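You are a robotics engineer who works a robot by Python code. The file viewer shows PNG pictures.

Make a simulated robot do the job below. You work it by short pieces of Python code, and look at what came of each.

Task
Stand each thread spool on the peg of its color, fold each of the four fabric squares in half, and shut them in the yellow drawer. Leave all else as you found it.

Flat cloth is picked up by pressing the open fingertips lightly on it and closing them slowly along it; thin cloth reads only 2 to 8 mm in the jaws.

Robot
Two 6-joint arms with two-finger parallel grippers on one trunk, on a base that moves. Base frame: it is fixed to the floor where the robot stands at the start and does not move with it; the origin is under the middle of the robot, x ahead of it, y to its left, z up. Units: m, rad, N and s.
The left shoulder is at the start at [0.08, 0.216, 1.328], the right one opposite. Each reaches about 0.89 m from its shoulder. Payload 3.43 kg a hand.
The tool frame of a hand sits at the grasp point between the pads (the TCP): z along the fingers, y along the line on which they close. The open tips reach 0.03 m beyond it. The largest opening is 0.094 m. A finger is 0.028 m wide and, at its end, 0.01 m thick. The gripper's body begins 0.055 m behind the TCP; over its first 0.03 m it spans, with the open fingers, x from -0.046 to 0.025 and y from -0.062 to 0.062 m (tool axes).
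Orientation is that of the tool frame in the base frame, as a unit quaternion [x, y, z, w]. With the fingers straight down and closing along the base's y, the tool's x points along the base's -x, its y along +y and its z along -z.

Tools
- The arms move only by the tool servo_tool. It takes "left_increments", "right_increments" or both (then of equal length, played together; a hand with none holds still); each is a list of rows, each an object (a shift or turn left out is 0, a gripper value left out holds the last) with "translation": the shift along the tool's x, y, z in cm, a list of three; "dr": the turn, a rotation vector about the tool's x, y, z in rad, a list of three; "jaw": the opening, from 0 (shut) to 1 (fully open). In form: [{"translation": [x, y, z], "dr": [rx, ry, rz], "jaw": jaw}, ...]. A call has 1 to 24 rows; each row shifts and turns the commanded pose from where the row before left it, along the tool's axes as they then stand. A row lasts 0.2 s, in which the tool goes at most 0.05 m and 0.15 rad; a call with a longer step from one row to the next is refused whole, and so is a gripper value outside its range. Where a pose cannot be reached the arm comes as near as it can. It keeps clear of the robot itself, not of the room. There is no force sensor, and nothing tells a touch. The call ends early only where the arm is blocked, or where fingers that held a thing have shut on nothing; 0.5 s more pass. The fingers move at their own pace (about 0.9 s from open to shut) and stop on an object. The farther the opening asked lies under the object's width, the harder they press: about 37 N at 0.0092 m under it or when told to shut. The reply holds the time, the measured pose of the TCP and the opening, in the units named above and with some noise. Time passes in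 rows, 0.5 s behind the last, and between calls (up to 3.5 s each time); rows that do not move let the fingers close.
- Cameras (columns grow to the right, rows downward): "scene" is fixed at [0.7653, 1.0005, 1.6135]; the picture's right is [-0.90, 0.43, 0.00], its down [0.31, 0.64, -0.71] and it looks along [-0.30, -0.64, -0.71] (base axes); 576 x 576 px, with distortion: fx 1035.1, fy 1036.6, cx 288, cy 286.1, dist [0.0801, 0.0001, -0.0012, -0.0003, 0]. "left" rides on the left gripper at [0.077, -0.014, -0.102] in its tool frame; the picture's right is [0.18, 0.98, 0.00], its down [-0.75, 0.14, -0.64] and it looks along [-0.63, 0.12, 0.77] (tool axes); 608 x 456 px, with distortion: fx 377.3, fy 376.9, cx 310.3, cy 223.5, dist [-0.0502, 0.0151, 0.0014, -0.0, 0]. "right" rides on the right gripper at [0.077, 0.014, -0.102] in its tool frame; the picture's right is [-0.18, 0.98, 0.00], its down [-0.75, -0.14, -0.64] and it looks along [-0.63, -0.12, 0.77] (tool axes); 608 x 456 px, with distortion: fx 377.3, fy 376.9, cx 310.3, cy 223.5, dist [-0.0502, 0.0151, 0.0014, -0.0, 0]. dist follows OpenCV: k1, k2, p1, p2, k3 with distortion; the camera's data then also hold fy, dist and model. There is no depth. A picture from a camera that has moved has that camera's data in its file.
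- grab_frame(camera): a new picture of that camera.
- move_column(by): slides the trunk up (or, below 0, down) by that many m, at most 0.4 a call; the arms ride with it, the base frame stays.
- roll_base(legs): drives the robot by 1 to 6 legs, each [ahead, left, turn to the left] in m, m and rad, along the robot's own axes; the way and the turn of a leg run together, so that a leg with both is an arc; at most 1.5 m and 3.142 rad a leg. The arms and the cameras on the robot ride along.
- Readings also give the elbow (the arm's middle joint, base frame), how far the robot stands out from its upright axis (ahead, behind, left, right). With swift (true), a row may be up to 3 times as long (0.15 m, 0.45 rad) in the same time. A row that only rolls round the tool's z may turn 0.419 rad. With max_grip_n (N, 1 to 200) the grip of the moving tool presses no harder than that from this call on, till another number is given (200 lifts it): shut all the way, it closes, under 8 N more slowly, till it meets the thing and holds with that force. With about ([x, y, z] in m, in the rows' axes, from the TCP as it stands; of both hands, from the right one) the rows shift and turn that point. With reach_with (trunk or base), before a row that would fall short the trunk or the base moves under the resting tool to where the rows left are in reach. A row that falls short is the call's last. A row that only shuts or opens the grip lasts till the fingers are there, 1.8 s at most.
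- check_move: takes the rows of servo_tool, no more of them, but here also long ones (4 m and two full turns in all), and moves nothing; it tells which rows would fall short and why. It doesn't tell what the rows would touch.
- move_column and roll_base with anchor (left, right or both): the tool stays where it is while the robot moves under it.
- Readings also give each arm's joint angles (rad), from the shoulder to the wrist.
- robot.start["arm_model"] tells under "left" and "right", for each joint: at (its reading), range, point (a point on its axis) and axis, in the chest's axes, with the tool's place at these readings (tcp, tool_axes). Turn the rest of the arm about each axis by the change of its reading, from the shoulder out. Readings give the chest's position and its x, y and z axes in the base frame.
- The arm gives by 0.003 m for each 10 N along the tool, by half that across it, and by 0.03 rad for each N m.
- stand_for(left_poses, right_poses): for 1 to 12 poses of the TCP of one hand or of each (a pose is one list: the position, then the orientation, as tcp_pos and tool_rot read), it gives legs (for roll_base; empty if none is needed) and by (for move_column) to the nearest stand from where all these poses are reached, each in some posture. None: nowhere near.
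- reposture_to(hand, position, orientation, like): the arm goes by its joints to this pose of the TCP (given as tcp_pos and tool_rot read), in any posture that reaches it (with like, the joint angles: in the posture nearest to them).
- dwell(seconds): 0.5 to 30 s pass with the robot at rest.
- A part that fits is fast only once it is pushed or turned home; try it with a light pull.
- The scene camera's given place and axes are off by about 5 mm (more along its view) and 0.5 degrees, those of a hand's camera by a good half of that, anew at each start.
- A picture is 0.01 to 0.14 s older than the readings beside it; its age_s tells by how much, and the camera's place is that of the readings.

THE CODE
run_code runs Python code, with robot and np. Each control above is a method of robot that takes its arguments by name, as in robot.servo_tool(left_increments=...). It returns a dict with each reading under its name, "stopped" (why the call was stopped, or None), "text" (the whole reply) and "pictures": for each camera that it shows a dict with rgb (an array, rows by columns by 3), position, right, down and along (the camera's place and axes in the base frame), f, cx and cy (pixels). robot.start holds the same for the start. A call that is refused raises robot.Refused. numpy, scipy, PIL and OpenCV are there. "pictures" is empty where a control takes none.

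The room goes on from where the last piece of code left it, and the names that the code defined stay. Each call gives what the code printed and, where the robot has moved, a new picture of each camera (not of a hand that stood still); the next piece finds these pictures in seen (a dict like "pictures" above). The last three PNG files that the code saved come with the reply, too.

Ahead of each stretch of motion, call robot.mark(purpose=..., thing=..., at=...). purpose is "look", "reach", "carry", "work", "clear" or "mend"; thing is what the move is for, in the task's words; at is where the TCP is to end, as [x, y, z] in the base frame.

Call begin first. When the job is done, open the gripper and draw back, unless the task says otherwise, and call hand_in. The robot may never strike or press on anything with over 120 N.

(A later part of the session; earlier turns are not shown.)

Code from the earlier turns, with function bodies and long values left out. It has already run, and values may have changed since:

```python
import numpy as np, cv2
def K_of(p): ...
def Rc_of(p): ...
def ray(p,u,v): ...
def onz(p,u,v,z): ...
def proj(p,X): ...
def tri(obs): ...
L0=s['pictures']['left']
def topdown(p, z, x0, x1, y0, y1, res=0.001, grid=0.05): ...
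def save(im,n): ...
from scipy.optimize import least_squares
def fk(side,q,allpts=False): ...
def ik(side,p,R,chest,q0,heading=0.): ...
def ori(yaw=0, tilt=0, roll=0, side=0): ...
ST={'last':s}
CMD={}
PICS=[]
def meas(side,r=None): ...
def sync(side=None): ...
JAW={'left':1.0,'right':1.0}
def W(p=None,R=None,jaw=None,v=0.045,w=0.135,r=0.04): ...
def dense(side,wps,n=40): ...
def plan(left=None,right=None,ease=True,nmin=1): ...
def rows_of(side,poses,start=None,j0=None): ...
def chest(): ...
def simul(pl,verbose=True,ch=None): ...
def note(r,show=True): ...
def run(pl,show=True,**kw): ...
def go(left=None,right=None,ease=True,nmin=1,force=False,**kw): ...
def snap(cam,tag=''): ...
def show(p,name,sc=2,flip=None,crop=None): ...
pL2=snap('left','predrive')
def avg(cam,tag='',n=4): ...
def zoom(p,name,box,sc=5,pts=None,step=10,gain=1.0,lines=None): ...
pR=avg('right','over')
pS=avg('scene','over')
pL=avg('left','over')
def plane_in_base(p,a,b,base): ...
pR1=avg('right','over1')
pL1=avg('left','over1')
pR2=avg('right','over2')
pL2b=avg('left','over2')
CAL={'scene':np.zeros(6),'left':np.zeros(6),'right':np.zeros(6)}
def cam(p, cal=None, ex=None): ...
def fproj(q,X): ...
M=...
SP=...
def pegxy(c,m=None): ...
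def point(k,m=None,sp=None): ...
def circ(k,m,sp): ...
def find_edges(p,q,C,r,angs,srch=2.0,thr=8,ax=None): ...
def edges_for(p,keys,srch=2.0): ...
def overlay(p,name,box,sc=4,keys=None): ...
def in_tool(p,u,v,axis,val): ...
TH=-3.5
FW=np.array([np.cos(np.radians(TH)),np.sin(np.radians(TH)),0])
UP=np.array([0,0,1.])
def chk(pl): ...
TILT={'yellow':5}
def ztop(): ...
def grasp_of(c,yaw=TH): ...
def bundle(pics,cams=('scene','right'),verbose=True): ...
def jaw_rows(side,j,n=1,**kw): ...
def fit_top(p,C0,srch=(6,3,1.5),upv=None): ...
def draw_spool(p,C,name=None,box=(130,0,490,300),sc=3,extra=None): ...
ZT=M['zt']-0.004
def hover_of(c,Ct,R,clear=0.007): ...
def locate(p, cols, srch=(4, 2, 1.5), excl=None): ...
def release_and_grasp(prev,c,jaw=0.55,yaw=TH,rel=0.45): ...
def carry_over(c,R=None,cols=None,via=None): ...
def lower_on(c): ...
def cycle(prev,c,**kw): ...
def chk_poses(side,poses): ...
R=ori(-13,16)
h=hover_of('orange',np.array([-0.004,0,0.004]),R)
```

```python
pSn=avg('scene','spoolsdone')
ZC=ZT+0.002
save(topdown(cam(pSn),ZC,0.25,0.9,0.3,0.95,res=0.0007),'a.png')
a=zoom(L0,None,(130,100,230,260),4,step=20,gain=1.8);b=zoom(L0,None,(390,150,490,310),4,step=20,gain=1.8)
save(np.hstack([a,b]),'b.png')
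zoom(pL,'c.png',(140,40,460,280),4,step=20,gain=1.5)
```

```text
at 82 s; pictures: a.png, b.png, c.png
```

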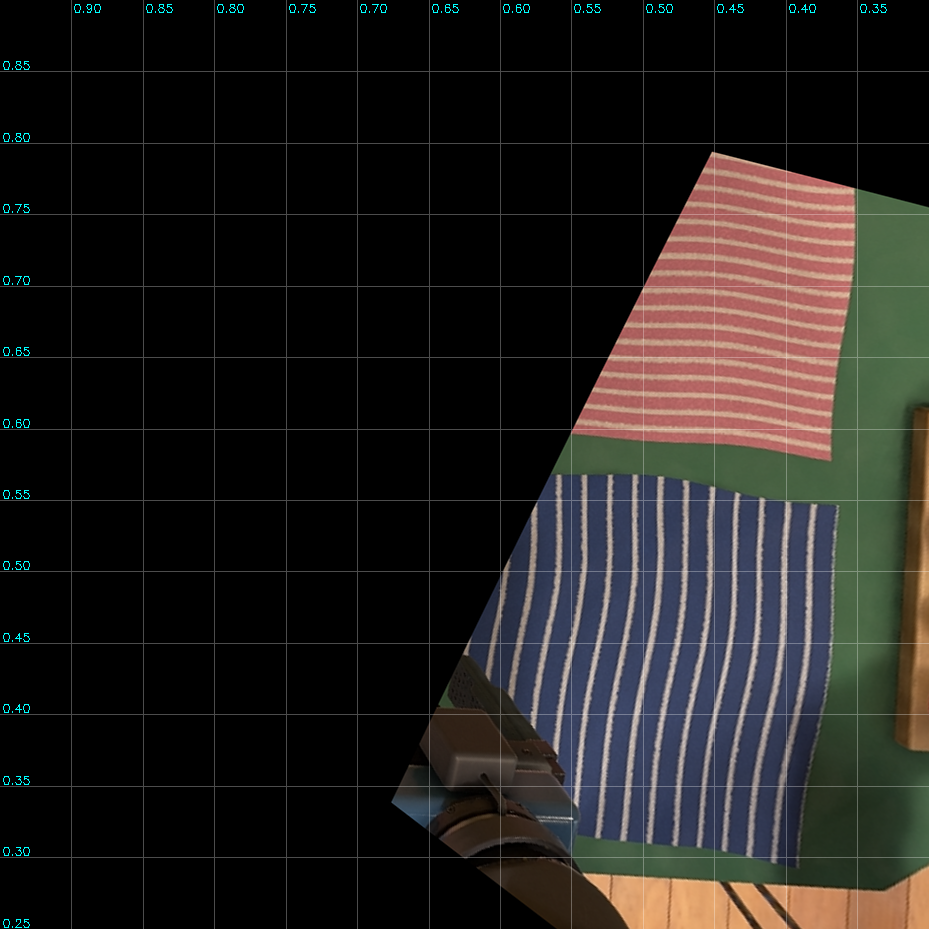

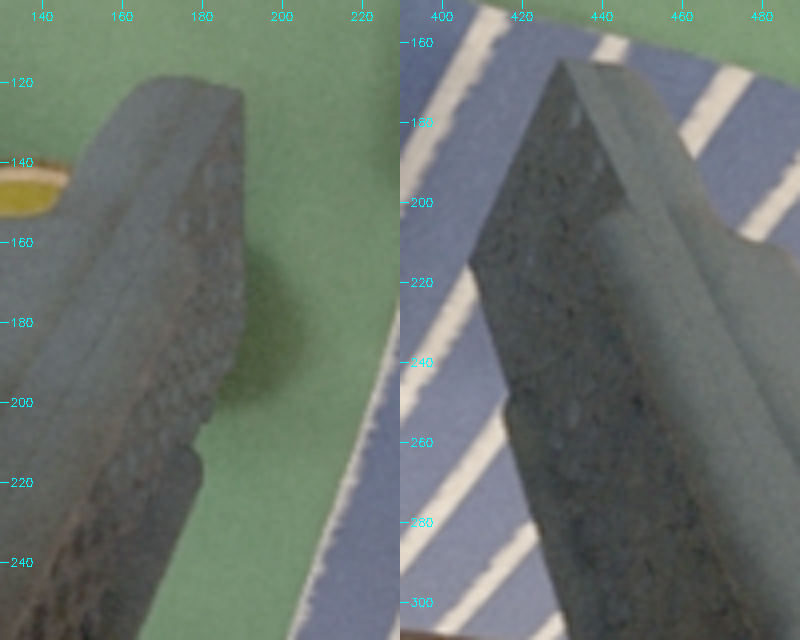

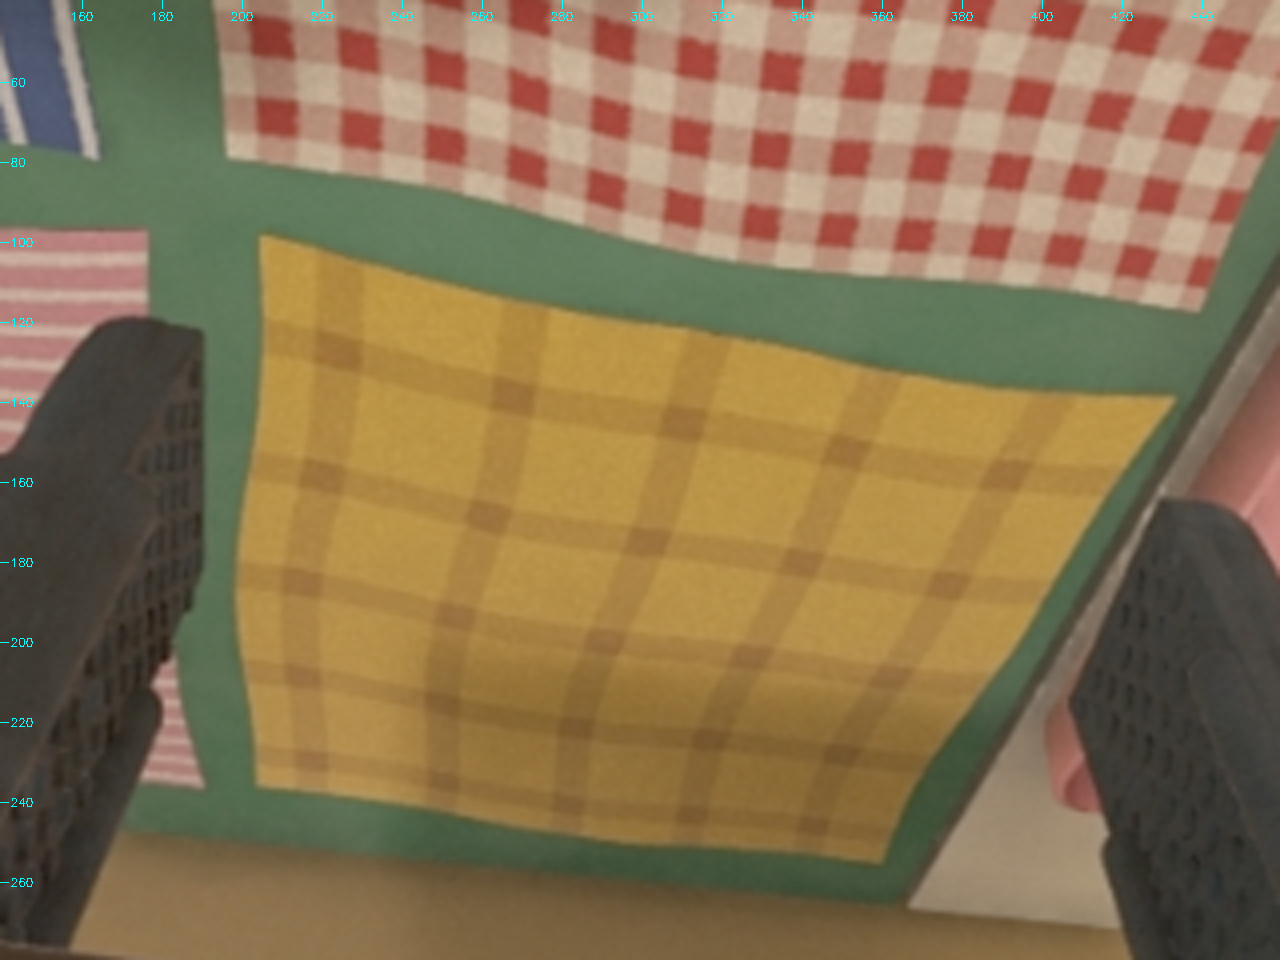

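```python
pLf=[p for p in PICS if p['tag']=='floor'][0];pL0=[p for p in PICS if p['tag']=='start' and p['cam']=='left'][0];pS0=[p for p in PICS if p['tag']=='start' and p['cam']=='scene'][0]
CO={}
for k,uv in dict(blue_fl=(164.3,79),pink_nl=(176.3,97),ging_fr=(195.8,78.7),ging_fl=(439.3,117),yel_nr=(204,97.8),yel_nl=(433.2,138.3),yel_fr=(203.3,236),yel_fl=(359.8,254.8),pink_fl=(190.3,236)).items(): CO[k]=onz(cam(pL),*uv,ZC)
for k,uv in dict(blue_nr=(446,343.3),blue_fr=(218.8,405.7),pink_nr=(192.3,420.7),blue_nl=(570,536)).items(): CO[k]=onz(cam(pS),*uv,ZC)
CO['pink_fr']=onz(cam(pR),409,230,ZC);CO['ging_nr']=onz(cam(pLf),330,273,ZC)
def greenness(p):
    f=p['rgb'].astype(np.float32)+8;return (f[...,1]-np.maximum(f[...,0],f[...,2]))/f.sum(2)
def mosaic(items,name,half=14,sc=6,ncol=8):
    tiles=[]
    for p,k,uv in items:
        u,v=int(round(uv[0])),int(round(uv[1]));im=cv2.copyMakeBorder(p['rgb'],half,half,half,half,cv2.BORDER_CONSTANT)[v:v+2*half+1,u:u+2*half+1]
        im=np.ascontiguousarray(cv2.resize(im,None,fx=sc,fy=sc,interpolation=cv2.INTER_CUBIC))
        cv2.drawMarker(im,(int((uv[0]-u+half+0.5)*sc),int((uv[1]-v+half+0.5)*sc)),(0,255,255),cv2.MARKER_CROSS,11,1);cv2.putText(im,p['cam'][0]+p['tag']+' '+k,(2,12),0,0.4,(255,255,0),1);tiles.append(im)
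    while len(tiles)%ncol: tiles.append(np.zeros_like(tiles[0]))
    save(np.vstack([np.hstack(tiles[i:i+ncol]) for i in range(0,len(tiles),ncol)]),name)
items=[]
for p in (pL0,pLf,pL2,pL,pL1,pL2b,pR,pR1,pR2,pS):
    for k,X in CO.items():
        q=cam(p)
        if (X-q['position'])@q['along']<0.05: continue
        uv=fproj(q,X)[0];H,Wd=p['rgb'].shape[:2]
        if 3<uv[0]<Wd-3 and 3<uv[1]<(H-3 if p['cam']=='scene' else 300): items.append((p,k,uv))
print([(i,p['tag'],k,uv.round(0).tolist()) for i,(p,k,uv) in enumerate(items)])
mosaic(items,'a.png')
```

```text
[(0, 'start', 'blue_nr', [251.0, 87.0]), (1, 'floor', 'blue_fl', [81.0, 258.0]), (2, 'floor', 'pink_nl', [68.0, 265.0]), (3, 'floor', 'ging_fr', [97.0, 278.0]), (4, 'floor', 'yel_nr', [82.0, 282.0]), (5, 'floor', 'blue_nl', [324.0, 259.0]), (6, 'floor', 'ging_nr', [330.0, 273.0]), (7, 'predrive', 'blue_fl', [516.0, 212.0]), (8, 'predrive', 'pink_nl', [513.0, 221.0]), (9, 'predrive', 'ging_fr', [536.0, 213.0]), (10, 'predrive', 'yel_nr', [530.0, 222.0]), (11, 'predrive', 'yel_fr', [435.0, 295.0]), (12, 'predrive', 'pink_fl', [425.0, 294.0]), (13, 'predrive', 'blue_fr', [352.0, 173.0]), (14, 'predrive', 'pink_nr', [349.0, 190.0]), (15, 'predrive', 'pink_fr', [302.0, 277.0]), (16, 'over', 'blue_fl', [164.0, 79.0]), (17, 'over', 'pink_nl', [176.0, 97.0]), (18, 'over', 'ging_fr', [196.0, 79.0]), (19, 'over', 'ging_fl', [439.0, 117.0]), (20, 'over', 'yel_nr', [204.0, 98.0]), (21, 'over', 'yel_nl', [433.0, 138.0]), (22, 'over', 'yel_fr', [203.0, 236.0]), (23, 'over', 'yel_fl', [360.0, 255.0]), (24, 'over', 'pink_fl', [190.0, 236.0]), (25, 'over', 'pink_fr', [15.0, 214.0]), (26, 'over1', 'blue_fl', [158.0, 51.0]), (27, 'over1', 'pink_nl', [171.0, 72.0]), (28, 'over1', 'ging_fr', [192.0, 51.0]), (29, 'over1', 'ging_fl',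 [451.0, 95.0]), (30, 'over1', 'yel_nr', [201.0, 73.0]), (31, 'over1', 'yel_nl', [444.0, 119.0]), (32, 'over1', 'yel_fr', [201.0, 226.0]), (33, 'over1', 'yel_fl', [364.0, 246.0]), (34, 'over1', 'pink_fl', [187.0, 226.0]), (35, 'over1', 'pink_fr', [4.0, 202.0]), (36, 'over2', 'blue_fl', [135.0, 102.0]), (37, 'over2', 'pink_nl', [151.0, 123.0]), (38, 'over2', 'ging_fr', [173.0, 102.0]), (39, 'over2', 'ging_fl', [469.0, 146.0]), (40, 'over2', 'yel_nr', [185.0, 124.0]), (41, 'over2', 'yel_nl', [459.0, 169.0]), (42, 'over2', 'yel_fr', [192.0, 270.0]), (43, 'over2', 'yel_fl', [367.0, 289.0]), (44, 'over2', 'pink_fl', [177.0, 270.0]), (45, 'over', 'pink_fl', [592.0, 206.0]), (46, 'over', 'blue_fr', [416.0, 40.0]), (47, 'over', 'pink_nr', [423.0, 71.0]), (48, 'over', 'pink_fr', [409.0, 230.0]), (49, 'over1', 'pink_fl', [600.0, 194.0]), (50, 'over1', 'blue_fr', [415.0, 3.0]), (51, 'over1', 'pink_nr', [423.0, 40.0]), (52, 'over1', 'pink_fr', [408.0, 219.0]), (53, 'over2', 'blue_fr', [442.0, 56.0]), (54, 'over2', 'pink_nr', [449.0, 95.0]), (55, 'over2', 'pink_fr', [421.0, 266.0]), (56, 'over', 'blue_nr', [446.0, 343.0]), (57, 'over', 'blue_fr', [219.0, 406.0]), (58, 'over', 'pink_nr', [192.0, 421.0]), (59, 'over', 'blue_nl', [570.0, 536.0])]
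at 82 s; pictures: a.png
```

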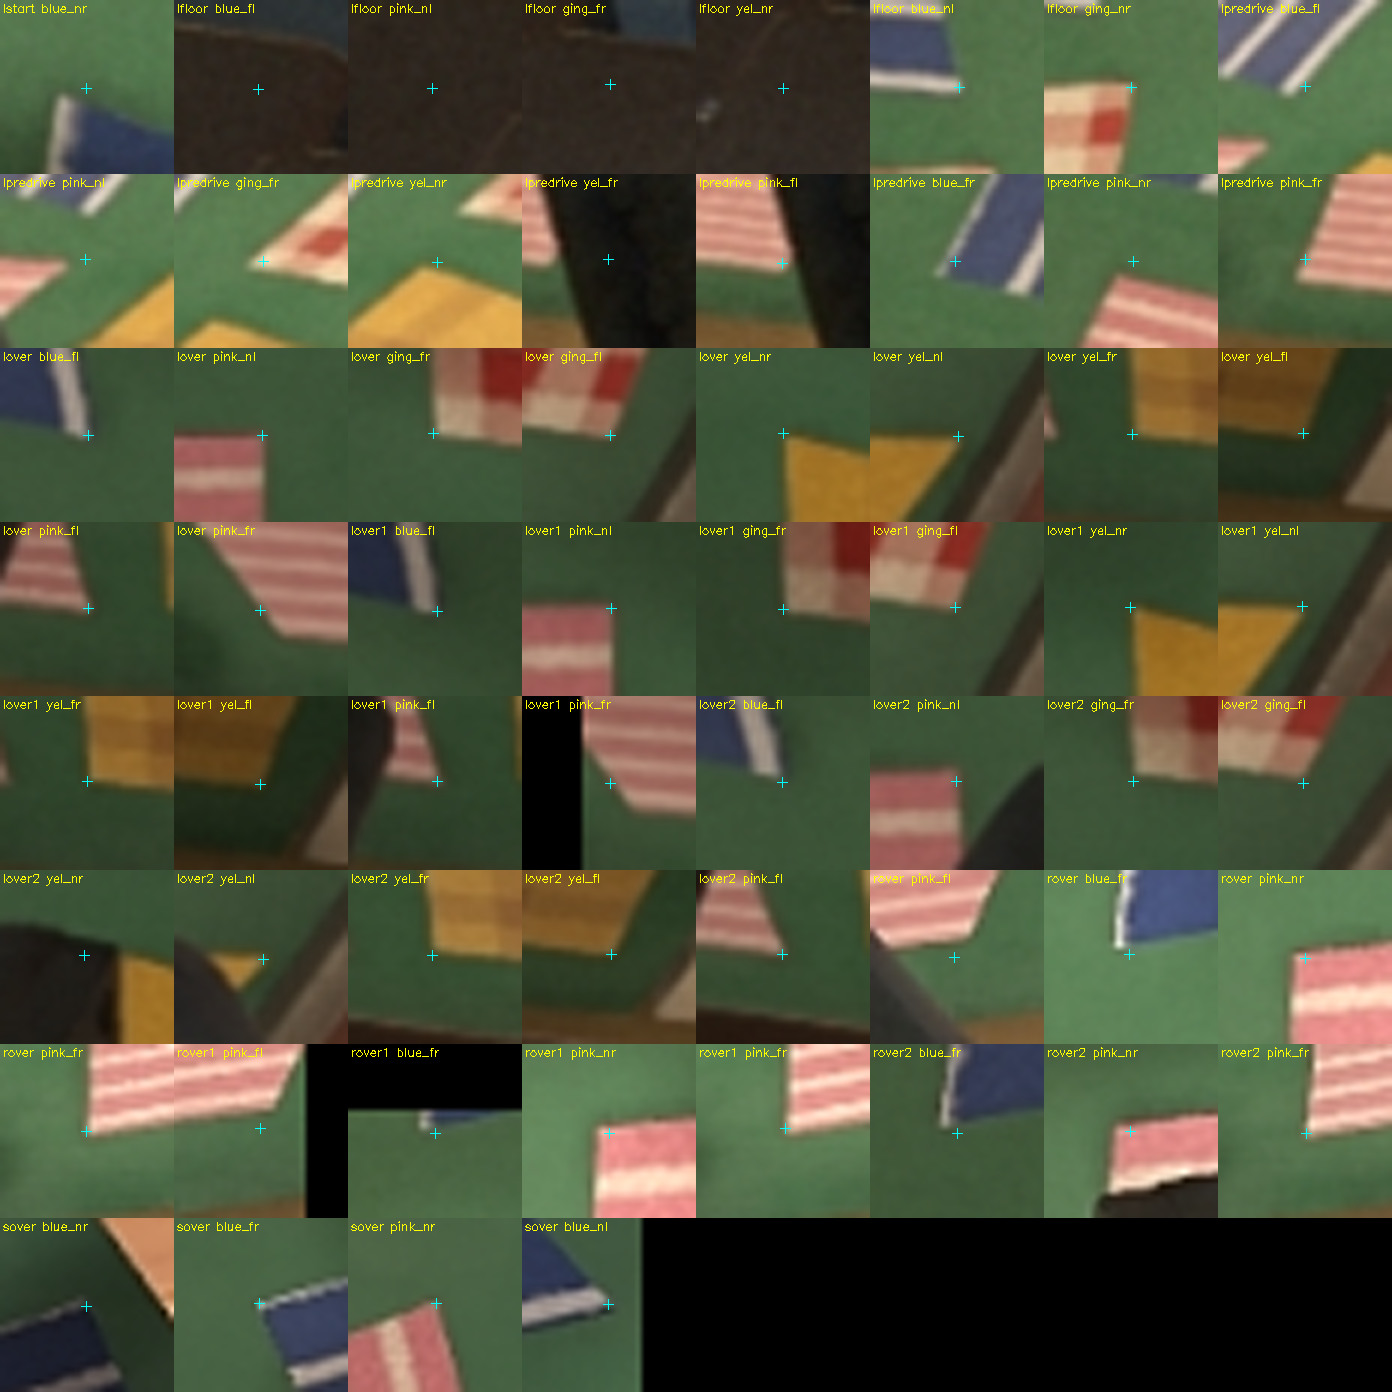

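```python
offs={0:(-3.9,1.0),5:(0,.9),6:(0,-.5),7:(-2.5,1.5),8:(-2.7,.5),9:(-2.7,1),10:(-2.3,.7),13:(-3.3,2.5),14:(-2.7,2.2),15:(-1.7,3.3),25:(3.3,3.8),27:(0,-.5),35:(3.7,4),36:(-.3,-1),37:(0,-2),38:(0,-.7),39:(.5,-1),41:(0,-.6),42:(0,-.3),43:(0,-.3),44:(0,-.2),45:(3,-3.7),46:(-2.3,-.8),47:(-2,-.6),48:(.2,.5),49:(2.5,-3.5),50:(-2.5,-.7),51:(-2,-.6),52:(.2,.5),53:(-2.6,-.8),54:(-2.7,-.8),55:(.2,.7),56:(0,-1),57:(0,0),58:(0,0),59:(.3,-.5)}
for i in list(range(16,25))+[26]+list(range(28,35)): offs[i]=(0,0)
OBS=[(items[i][0],items[i][1],items[i][2]+np.array(o)) for i,o in offs.items()]
CK=list(CO);LP=[pL0,pLf,pL2,pL,pL1,pL2b]
def resL(x):
    cal=x[:6];z=x[6];P={k:np.r_[x[7+2*i:9+2*i],z] for i,k in enumerate(CK)};ex=x[7+2*len(CK):].reshape(-1,6);o=[]
    for p,k,uv in OBS:
        if p['cam']=='left': q=cam(p,cal,ex[[id(a) for a in LP].index(id(p))])
        else: q=cam(p)
        o.append((fproj(q,P[k])[0]-uv)/(0.6 if p['cam']!='scene' else 1.0))
    q=cam(pL0,cal,np.zeros(6));y=0.047+M['tpo']
    for X,uv in zip([(M['thw'],-y,M['tz']),(-M['thw'],-y,M['tz']),(M['thw'],y,M['tz']),(-M['thw'],y,M['tz'])],[(190,122),(190.3,182),(429.8,164.3),(406.8,215)]): o.append((fproj(q,pL0['tcp']+pL0['Rt']@np.array(X))[0]-uv)/1.0)
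    return np.r_[np.concatenate(o),cal/np.array([.003,.003,.005,.005,.005,.005]),(ex/np.array([.0008]*3+[.0015]*3)).ravel()]
r=least_squares(resL,np.r_[np.zeros(6),ZC,np.concatenate([CO[k][:2] for k in CK]),np.zeros(36)],x_scale=1e-3)
CAL['left']=r.x[:6];print(CAL['left']*1000,'z',r.x[6],'rms',np.sqrt(np.mean(r.fun**2)))
for i,k in enumerate(CK): CO[k]=np.r_[r.x[7+2*i:9+2*i],r.x[6]]
for p,e in zip(LP,r.x[7+2*len(CK):].reshape(-1,6)): p['ex']=e
for k in sorted(CO): print(k,CO[k])
def sides(n):
    c=[CO.get(n+'_'+k) for k in('nr','nl','fl','fr')];return [None if c[i] is None or c[(i+1)%4] is None else round(float(np.linalg.norm(c[i]-c[(i+1)%4])),3) for i in range(4)]
for n in('blue','pink','ging','yel'): print(n,sides(n))
```

```text
[ 0.5161 -1.046  -4.5226  6.3856  3.2565 -2.6309] z 0.782034911979191 rms 0.31652743325774674
blue_fl [0.5713 0.6131 0.782 ]
blue_fr [0.546  0.3618 0.782 ]
blue_nl [0.3169 0.6414 0.782 ]
blue_nr [0.2908 0.391  0.782 ]
ging_fl [0.5816 0.8973 0.782 ]
ging_fr [0.5676 0.6441 0.782 ]
ging_nr [0.3123 0.6613 0.782 ]
pink_fl [0.8471 0.6032 0.782 ]
pink_fr [0.8321 0.3499 0.782 ]
pink_nl [0.5907 0.6217 0.782 ]
pink_nr [0.5776 0.3677 0.782 ]
yel_fl [0.8674 0.8758 0.782 ]
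yel_fr [0.8448 0.623  0.782 ]
yel_nl [0.6111 0.9018 0.782 ]
yel_nr [0.5888 0.65   0.782 ]
blue [0.252, 0.256, 0.253, 0.257]
pink [0.254, 0.257, 0.254, 0.255]
ging [None, None, 0.254, 0.256]
yel [0.253, 0.258, 0.254, 0.257]
at 82 s; pictures: none, as the robot has not moved
```

```python
a=topdown(cam(pSn),0.0,-1.0,0.4,-1.0,1.2,res=0.003,grid=0.1);b=topdown(cam(pLf),0.0,-1.0,0.4,-1.0,1.2,res=0.003,grid=0.1)
save(np.maximum(a,b),'a.png')
zoom(pL0,'b.png',(60,0,608,160),2,step=20,gain=1.3)
zoom(pLf,'c.png',(320,110,400,250),7,step=10,gain=1.3)
```

```text
at 82 s; pictures: a.png, b.png, c.png
```

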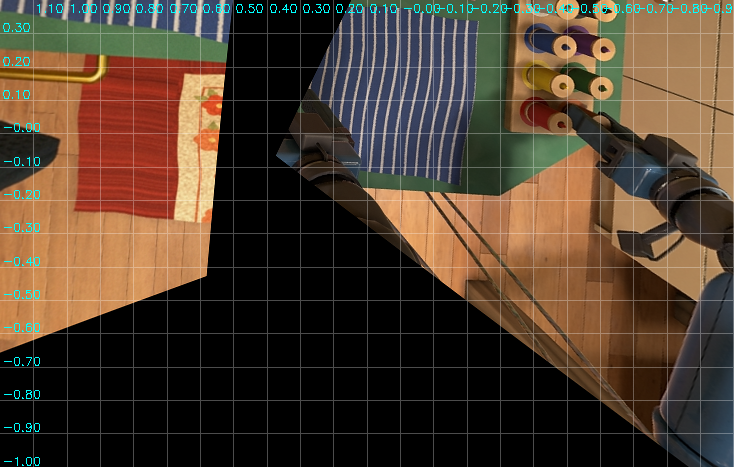

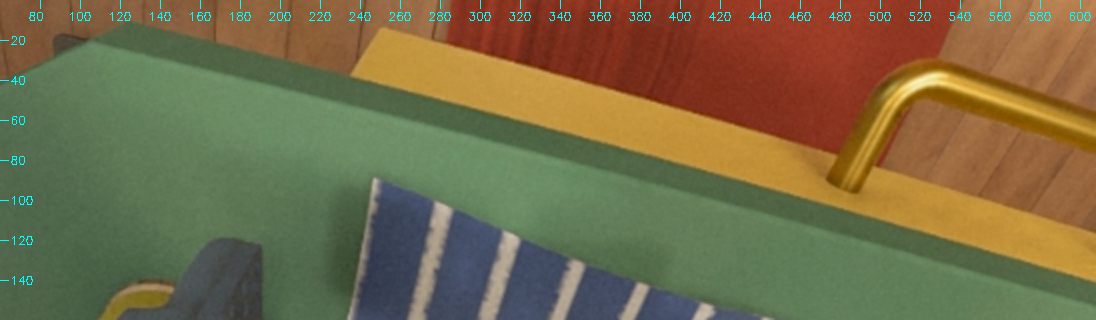

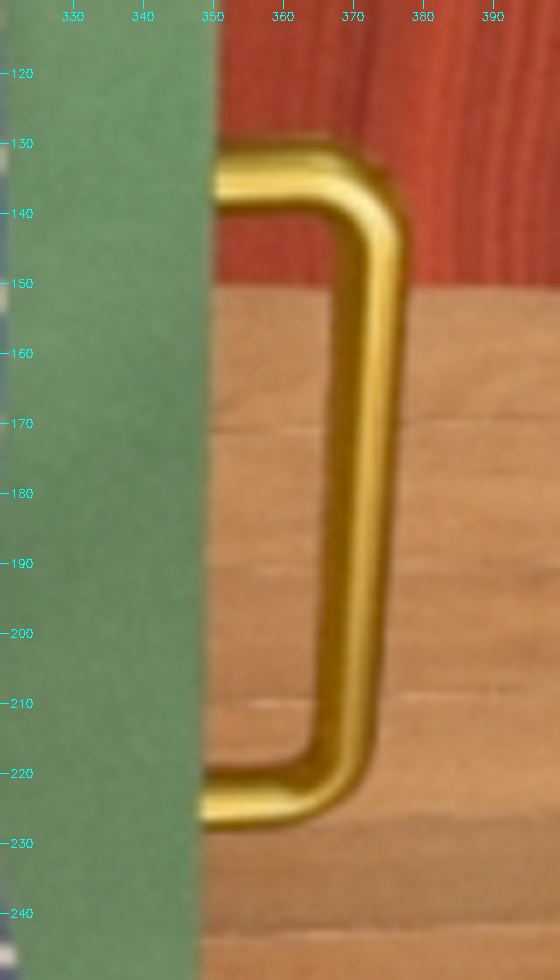

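```python
qa,qb=cam(pL0),cam(pLf)
def line_from(planes):
    (n1,o1),(n2,o2)=planes;d=np.cross(n1,n2);d/=np.linalg.norm(d);X=np.linalg.solve(np.array([n1,n2,d]),[n1@o1,n2@o2,d@np.array([0.26,0.56,0.73])]);return X,d
def pln(q,a,b):
    o,d1=ray(q,*a);_,d2=ray(q,*b);n=np.cross(d1,d2);return n/np.linalg.norm(n),o
print('bar',line_from([pln(qa,(540,42.5),(606,66)),pln(qb,(372.3,152),(368.8,210))]))
print('post',line_from([pln(qa,(484,88),(499,59)),pln(qb,(351,134.3),(364,134))]))
print('bend',tri([(qa,513,42.5),(qb,369.5,137)]))
for z in(0.72,0.73,0.74): print(z,onz(qb,372.3,152,z),onz(qb,368.8,210,z),onz(qb,355,134.2,z),onz(qb,355,223.5,z),'|',onz(qa,540,42.5,z),onz(qa,606,66,z),onz(qa,484,88,z))
E1,E2=onz(qb,352,20,ZT),onz(qb,347,290,ZT);print('edge',E1,E2,np.degrees(np.arctan2(E2[0]-E1[0],E2[1]-E1[1])))
def onplane(q,u,v,P,n):
    o,d=ray(q,u,v);return o+d*((P-o)@n)/(d@n)
for off in(0,0.003,0.01):
    print(off,[onplane(qa,*uv,E1+off*FW,FW) for uv in[(251,13),(235.5,38),(484,88),(604,117),(300,70),(305,56)]])
```

```text
bar (array([0.2559, 0.5621, 0.703 ]), array([0.0697, 0.9953, 0.0669]))
post (array([0.2695, 0.5375, 0.7079]), array([-0.6477,  0.378 , -0.6615]))
bend (array([0.2591, 0.5429, 0.7054]), [0.0003, 0.0003])
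0.72 [0.258 0.553 0.72 ] [0.2625 0.6281 0.72  ] [0.2751 0.5311 0.72  ] [0.279  0.6466 0.72  ] | [0.2537 0.5504 0.72  ] [0.2573 0.5981 0.72  ] [0.2856 0.5305 0.72  ]
0.73 [0.2593 0.5473 0.73  ] [0.2636 0.6203 0.73  ] [0.2758 0.5261 0.73  ] [0.2797 0.6383 0.73  ] | [0.2524 0.5443 0.73  ] [0.2558 0.59   0.73  ] [0.283  0.5252 0.73  ]
0.74 [0.2605 0.5417 0.74  ] [0.2647 0.6125 0.74  ] [0.2766 0.5211 0.74  ] [0.2803 0.6299 0.74  ] | [0.2511 0.5382 0.74  ] [0.2544 0.5818 0.74  ] [0.2803 0.52   0.74  ]
edge [0.2785 0.4147 0.7817] [0.2952 0.6927 0.7817] 3.432688933181985
0 [array([0.2765, 0.3806, 0.6964]), array([0.2765, 0.3808, 0.7574]), array([0.2856, 0.5306, 0.7198]), array([0.2922, 0.6374, 0.6998]), array([0.2785, 0.4134, 0.7807]), array([0.2786, 0.4154, 0.7572])]
0.003 [array([0.2794, 0.3791, 0.682 ]), array([0.2794, 0.3793, 0.7465]), array([0.2891, 0.5374, 0.7068]), array([0.296 , 0.6502, 0.6856]), array([0.2815, 0.4137, 0.7711]), array([0.2816, 0.4159, 0.7462])]
0.01 [array([0.2862, 0.3756, 0.6485]), array([0.2862, 0.3757, 0.7209]), array([0.297 , 0.5534, 0.6763]), array([0.3048, 0.6801, 0.6526]), array([0.2885, 0.4145, 0.7486]), array([0.2887, 0.4168, 0.7206])]
at 82 s; pictures: none, as the robot has not moved
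```

```python
def rel2w(x,y,z):
    c,h=chest();return np.array([c[0]+x*np.cos(h)-y*np.sin(h),c[1]+x*np.sin(h)+y*np.cos(h),z])
import re
def probe(side,poses):
    t=chk_poses(side,poses)
    return 'ok' if 'every row' in t else t[:130]
RR=ori(TH,0,90);RL=ori(TH,0,-90)
for side,roll,y in(('right',90,-0.02),('left',-90,0.02)):
  for tl in (22,):
    R=ori(TH,tl,roll)
    poses=[(rel2w(0.36,y,0.90),R)]+[(rel2w(x,y,0.72),R) for x in np.arange(0.36,0.09,-0.02)]
    print(side,tl,probe(side,poses))
for side,R,y in(('right',RR,-0.09),('left',RL,0.09)):
    for z in(0.72,0.80):
        poses=[(rel2w(0.36,y,0.88),R)]+[(rel2w(x,y,z),R) for x in np.arange(0.36,0.09,-0.02)]
        print(side,z,probe(side,poses))
print(np.arange(0.36,0.09,-0.02))
```

```text
right 22 right hand would fall short: row 8, 9, 10, 11, 12, 13, 14, 15 (row 8: the arm would meet the robot's body; short by 0.019 m and 0.
left 22 left hand would fall short: row 8, 9, 10, 11, 12, 13, 14, 15 (row 8: the arm would meet the robot's body; short by 0.02 m and 0.0 
right 0.72 right hand would fall short: row 13, 14, 15 (row 13: the arm would meet the robot's body; short by 0.006 m and 0.0 rad; no clear p
right 0.8 right hand would fall short: row 13, 14, 15 (row 13: the arm would meet the robot's body; short by 0.006 m and 0.0 rad; no clear p
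left 0.72 left hand would fall short: row 13, 14, 15 (row 13: the arm would meet the robot's body; short by 0.016 m and 0.0 rad; no clear po
left 0.8 left hand would fall short: row 13, 14, 15 (row 13: the arm would meet the robot's body; short by 0.016 m and 0.0 rad; no clear po
[0.36 0.34 0.32 0.3  0.28 0.26 0.24 0.22 0.2  0.18 0.16 0.14 0.12 0.1 ]
at 82 s; pictures: scene
```

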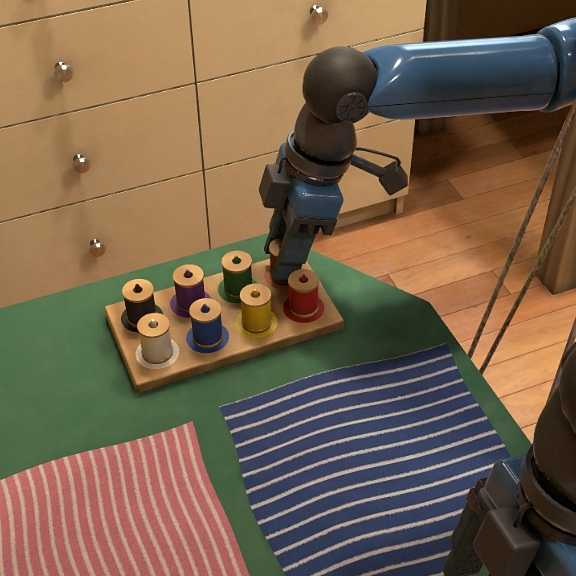

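```python
def fake(side,p,R):
    # camera a hand would have at a pose
    src=[x for x in PICS if x['cam']==side][-1];q=cam(src,ex=np.zeros(6));T=R@src['Rt'].T;o=dict(q)
    o['position']=np.array(p)+T@(q['position']-src['tcp'])
    for k in('right','down','along'): o[k]=T@q[k]
    return o
for roll in(-135,-150):
    q=fake('left',(0.37,0.70,0.89),ori(TH,0,roll));print(roll,fproj(q,np.array([(-0.35,0.3,0),(-0.5,0.5,0),(-0.55,0.62,0),(-0.5,0.8,0),(-0.5,0.5,0.3)])).round(0).tolist())
p0,R0=CMD['right'];sync('left')
pl=plan(right=[W(np.r_[p0[:2],0.895],R0,0.42,r=0.015,v=0.035),W((0.48,0.38,0.90),ori(TH,20,90),0.32,w=0.145)],left=[W((0.37,0.70,0.89),ori(TH,0,-148),0.55,w=0.145)])
simul(pl);print(chk(pl))
```

```text
-135 [[216.0, 227.0], [142.0, 212.0], [103.0, 196.0], [61.0, 150.0], [105.0, 279.0]]
-150 [[277.0, 240.0], [207.0, 239.0], [170.0, 232.0], [125.0, 198.0], [185.0, 307.0]]
left rows 19 err 0.0000 margin 0.058 jump 0.15 q [ 0.03 -0.63  0.    2.46  0.   -1.83 -2.61]
right rows 19 err 0.0000 margin 0.133 jump 0.09 q [-0.57 -0.32  0.    2.28 -0.18 -1.66 -1.05]
every row is in reach
at 82 s; pictures: scene
```

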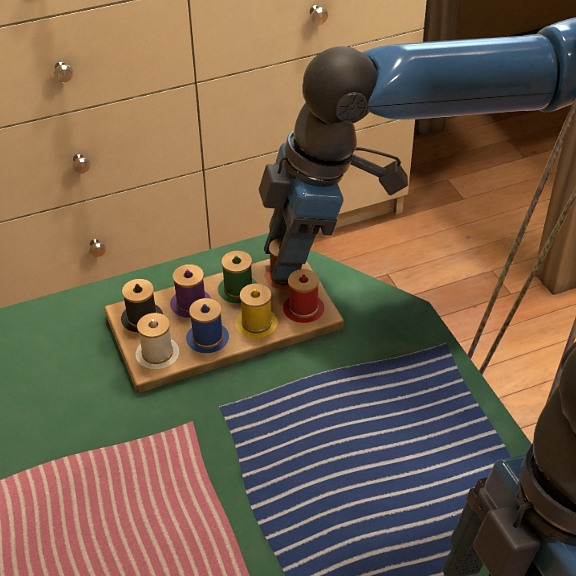

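```python
robot.mark(purpose='clear',thing='orange thread spool',at=[0.48,0.38,0.90])
jaw_rows('right',0.42)
pl=plan(right=[W(np.r_[p0[:2],0.897],R0,0.42,r=0.015,v=0.03),W((0.48,0.38,0.90),ori(TH,20,90),0.32,w=0.145)],left=[W((0.37,0.70,0.89),ori(TH,0,-130),0.5,w=0.145)])
assert simul(pl);run(pl)
pB=avg('left','behind');pRc=avg('right','cloths');pS3=avg('scene','free')
a=topdown(cam(pB),0.0,-1.0,0.4,-0.5,1.2,res=0.002,grid=0.1);save(a,'a.png')
zoom(pS3,'b.png',(90,220,360,400),4,step=50)
```

```text
left rows 17 err 0.0000 margin 0.059 jump 0.14 q [ 0.03 -0.63  0.    2.46  0.   -1.83 -2.3 ]
right rows 17 err 0.0000 margin 0.128 jump 0.10 q [-0.57 -0.32  0.    2.28 -0.18 -1.66 -1.05]
left t 86.6 tcp [0.3701 0.7005 0.89  ] off mm [0.1 0.5 0. ] rot off [-0.002  0.006 -0.002] gap 0.0461
right t 86.6 tcp [0.4797 0.3794 0.9004] off mm [-0.3 -0.6  0.4] rot off [ 0.001 -0.002 -0.005] gap 0.0304
at 87 s; pictures: scene, right, left, a.png, b.png
```

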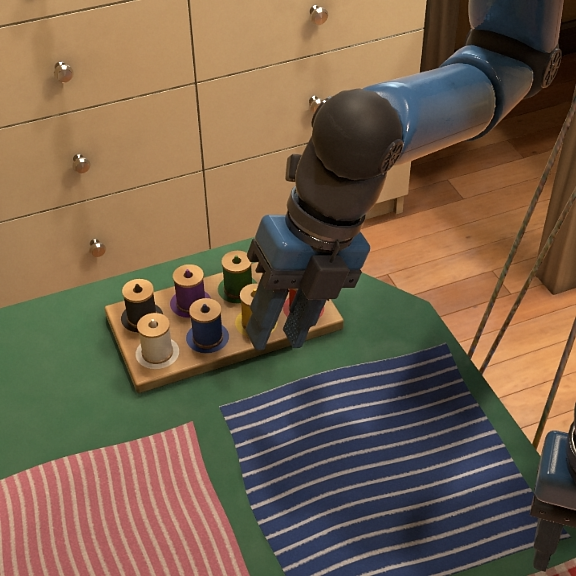

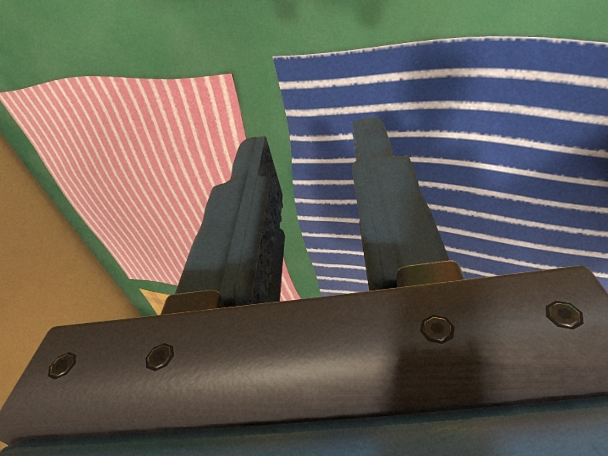

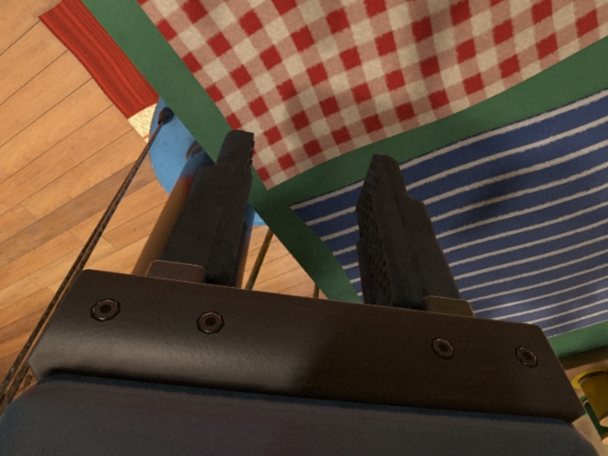

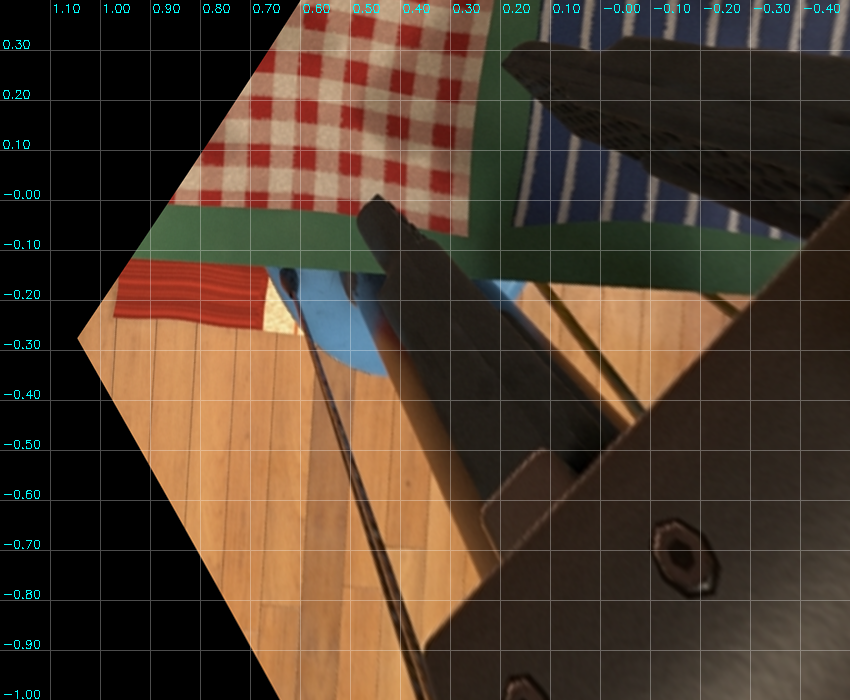

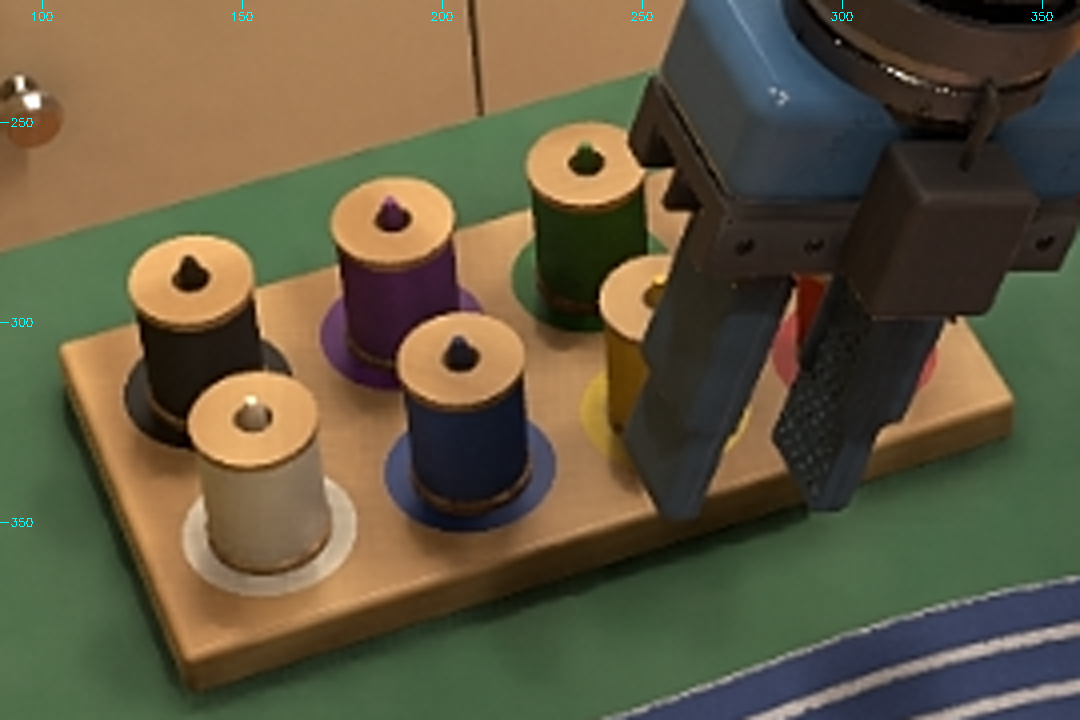

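```python
xs=np.arange(0.30,0.11,-0.01)
for y in(-0.01,-0.04):
  for tl in (10,0,-5):
    R=ori(TH,tl,90);t=chk_poses('right',[(rel2w(0.30,y,0.80),R)]+[(rel2w(x,y,0.724),R) for x in xs])
    m=re.search(r'row (\d+)',t);print(y,tl,'first bad x',xs[int(m.group(1))-2] if m else None,t[60:150])
def reach(side,p,R,base,z):
    q0=np.array([0,0.3,0,1.5,0,-1.7,-1.2 if side=='right' else -1.5]);q,e=ik(side,p,R,(base[0],base[1],z),q0,np.radians(TH));return round(e,4),q.round(2)[[3,5,6]].tolist()
for base in((-0.14,0.64),(-0.12,0.64)):
    print(base)
    for nm,side,p,R in[('blueL','left',(0.44,0.595,0.811),RL),('gingR','right',(0.44,0.685,0.811),RR),('lay','right',(0.2,0.51,0.72),RR),('carry','right',(0.27,0.51,0.89),RR)]:
        print(nm,reach(side,p,R,base,1.363))
    for z in(1.363,1.28,1.22):
        print(z,[(nm,reach(side,p,ori(yaw,35),base,z)) for nm,side,p,yaw in[('pinkL','left',(0.585,0.58,0.81),-20),('yelR','right',(0.585,0.69,0.81),20)]])
```

```text
-0.01 10 first bad x 0.2099999999999999  18, 19, 20 (row 11: the arm would meet the robot's body; short by 0.012 m and 0.0 rad; no
-0.01 0 first bad x 0.17999999999999988 (row 14: the arm would meet the robot's body; short by 0.008 m and 0.0 rad; no clear postu
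-0.01 -5 first bad x 0.15999999999999986  the arm would meet the robot's body; short by 0.01 m and 0.0 rad; no clear posture reache
-0.04 10 first bad x 0.1999999999999999  19, 20 (row 12: the arm would meet the robot's body; short by 0.007 m and 0.0 rad; no cle
-0.04 0 first bad x 0.15999999999999986  the arm would meet the robot's body; short by 0.011 m and 0.0 rad; no clear posture reach
-0.04 -5 first bad x 0.14999999999999986  arm would meet the robot's body; short by 0.005 m and 0.0 rad; no clear posture reaches t
(-0.14, 0.64)
blueL (0.0, [0.85, -1.46, -1.15])
gingR (0.0, [0.56, -1.33, -1.03])
lay (0.0, [1.62, -1.45, -1.19])
carry (0.0, [1.95, -1.98, -1.25])
1.363 [('pinkL', (0.0038, [0.22, -0.48, 0.13])), ('yelR', (0.0228, [0.22, -0.46, 0.09]))]
1.28 [('pinkL', (0.0, [0.9, -0.95, 0.08])), ('yelR', (0.0, [0.67, -0.85, 0.06]))]
1.22 [('pinkL', (0.0, [1.1, -1.14, 0.07])), ('yelR', (0.0, [0.93, -1.07, 0.05]))]
(-0.12, 0.64)
blueL (0.0, [0.98, -1.51, -1.13])
gingR (0.0, [0.76, -1.42, -1.02])
lay (0.0, [1.66, -1.45, -1.17])
carry (0.0, [2.01, -1.99, -1.24])
1.363 [('pinkL', (0.0, [0.58, -0.66, 0.13])), ('yelR', (0.0083, [0.22, -0.47, 0.12]))]
1.28 [('pinkL', (0.0, [1.03, -1.01, 0.1])), ('yelR', (0.0, [0.85, -0.93, 0.08]))]
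1.22 [('pinkL', (0.0, [1.21, -1.19, 0.08])), ('yelR', (0.0, [1.06, -1.13, 0.07]))]
at 87 s; pictures: scene
```

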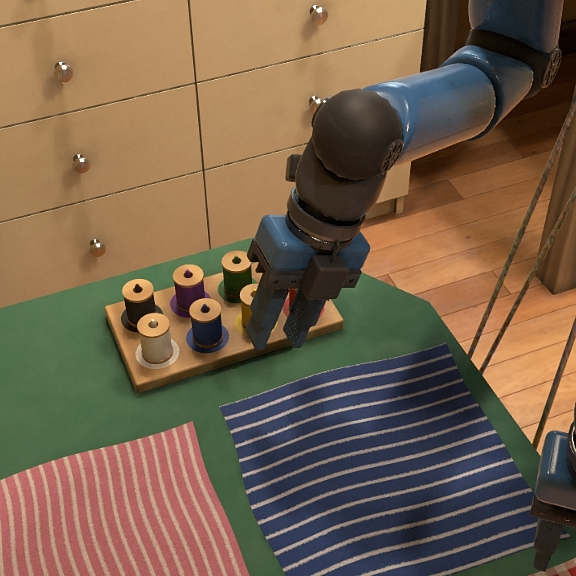

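```python
robot.mark(purpose='reach',thing='yellow drawer handle',at=[0.20,0.53,0.90])
r=note(robot.roll_base(legs=[[-0.288,0.132,0.002]]));print(r['text']);sync()
pHd=avg('right','handle0');pLd=avg('left','handle0');pS4=avg('scene','back')
zoom(pHd,'a.png',(0,0,608,300),2,step=20,gain=1.2)
zoom(pS4,'b.png',(90,220,400,400),4,step=50)
```

```text
t: 89.1
left_tcp_pos: [0.0911, 0.8513, 0.8899]
left_tool_rot: [0.92, 0.392, -0.003, -0.001]
left_finger_gap: 0.0461
left_joint angles: [0.035, -0.625, 0.0, 2.463, 0.002, -1.841, -2.3]
left_elbow: [-0.226, 0.864, 1.048]
right_tcp_pos: [0.198, 0.5294, 0.8996]
right_tool_rot: [-0.669, 0.722, -0.126, 0.119]
right_finger_gap: 0.0304
right_joint angles: [-0.564, -0.326, 0.0, 2.283, -0.185, -1.655, -1.045]
right_elbow: [-0.145, 0.389, 1.008]
trunk travel left (down, up): [-0.695, 0.145]
robot x, y, heading: [-0.1405, 0.6489, -0.072]
stands out: [0.38, 0.4, 0.35, 0.36]
chest position: [-0.1359, 0.6466, 1.3629]
chest axes: [[0.9975, -0.0703, -0.0021], [0.0703, 0.9975, 0.001], [0.002, -0.0012, 1.0]]
at 89 s; pictures: scene, right, left, a.png, b.png
```

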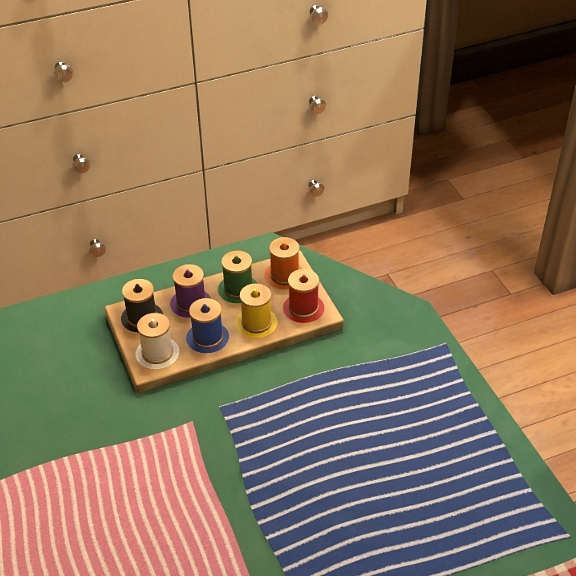

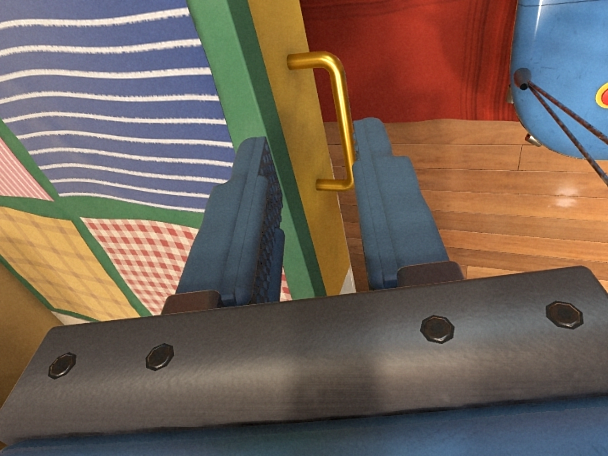

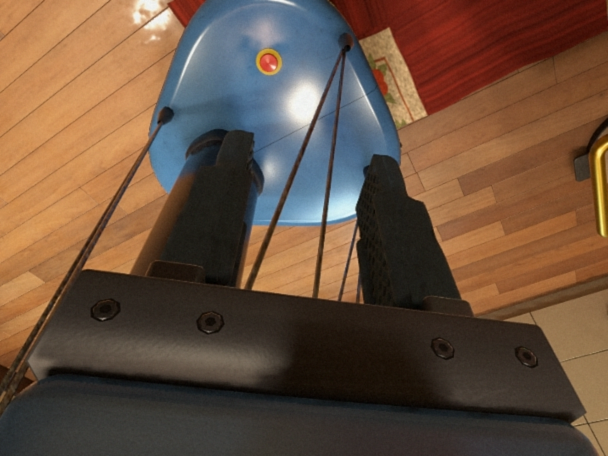

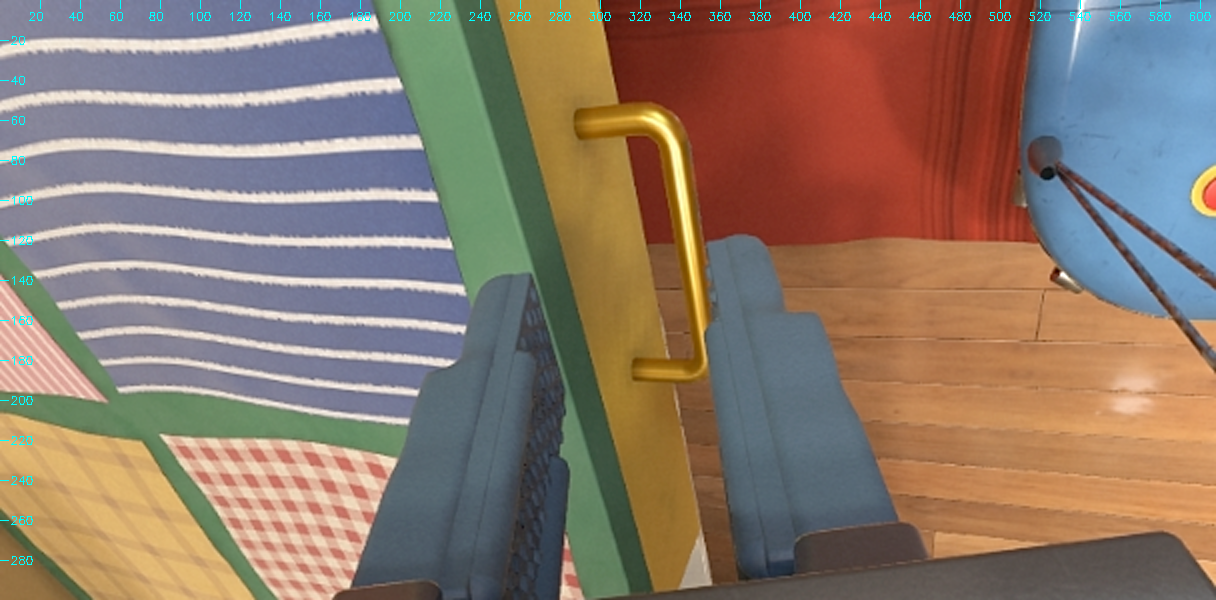

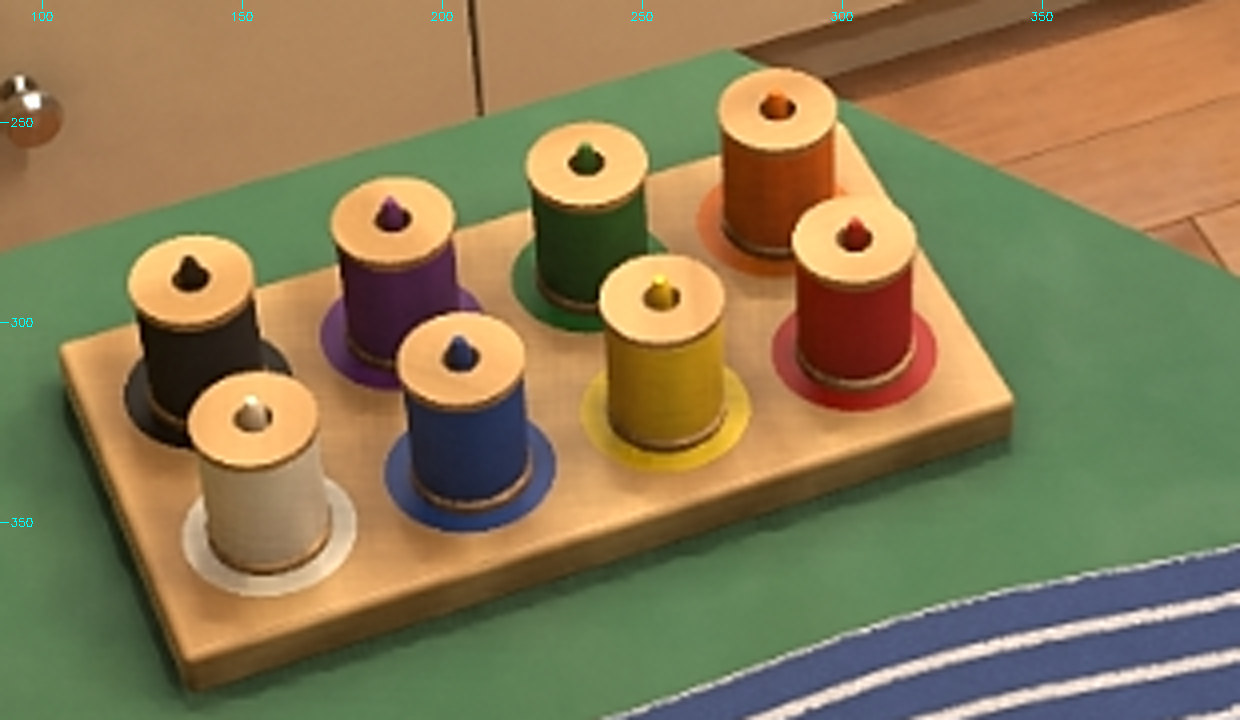

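```python
print(ST['last']['t'],ST['last']['robot x, y, heading'])
qc=cam(pHd)
print('check blue_fl',onz(qc,59,195.5,ZC),CO['blue_fl'],'ging_fr',onz(qc,79,217,ZC),CO['ging_fr'])
print('bar',line_from([pln(qc,(340.5,90),(349.5,160)),pln(qb,(372.3,152),(368.8,210))]))
print('bar',line_from([pln(qc,(340.5,90),(349.5,160)),pln(qa,(540,42.5),(606,66))]))
print('post foot',tri([(qc,289,62),(qa,484,89)]))
print('bend',tri([(qa,513,42.5),(qb,369.5,137),(qc,333.5,63)]))
for z in(0.70,0.71,0.72): print(z,onz(qc,340.5,90,z),onz(qc,349.5,160,z),onz(qc,289,62,z),onz(qc,317.5,184.5,z))
print('edge',onz(qc,228,0,ZT),onz(qc,262,125,ZT))
for uv in[(248,0),(300,0),(278,120),(324,120),(350,265)]: print(uv,onplane(qc,*uv,E1+0.003*FW,FW),onplane(qc,*uv,E1,FW))
```

```text
89.1 [-0.1405, 0.6489, -0.072]
check blue_fl [0.5712 0.6123 0.7837] [0.5713 0.6131 0.782 ] ging_fr [0.5657 0.643  0.7837] [0.5676 0.6441 0.782 ]
bar (array([0.256 , 0.5617, 0.7037]), array([0.0676, 0.9963, 0.0533]))
bar (array([0.2557, 0.5614, 0.7043]), array([0.0718, 0.9966, 0.0415]))
post foot (array([0.289 , 0.5357, 0.7123]), [0.001, 0.001])
bend (array([0.259 , 0.5458, 0.7003]), [0.0009, 0.0006, 0.0004])
0.7 [0.2579 0.5683 0.7   ] [0.2636 0.6347 0.7   ] [0.2962 0.5398 0.7   ] [0.3031 0.6618 0.7   ]
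0.71 [0.254  0.5645 0.71  ] [0.2596 0.6286 0.71  ] [0.291  0.5371 0.71  ] [0.2977 0.6548 0.71  ]
0.72 [0.2502 0.5608 0.72  ] [0.2555 0.6226 0.72  ] [0.2858 0.5343 0.72  ] [0.2922 0.6478 0.72  ]
edge [0.2798 0.4789 0.7817] [0.2867 0.5551 0.7817]
(248, 0) [0.2858 0.4845 0.7505] [0.2828 0.484  0.7557]
(300, 0) [0.2869 0.5017 0.6699] [0.2838 0.5008 0.6768]
(278, 120) [0.2908 0.5652 0.7534] [0.2876 0.5629 0.7585]
(324, 120) [0.2934 0.6078 0.6679] [0.2902 0.6046 0.6749]
(350, 265) [0.3056 0.8083 0.6724] [0.3021 0.8007 0.6793]
at 89 s; pictures: none, as the robot has not moved
```

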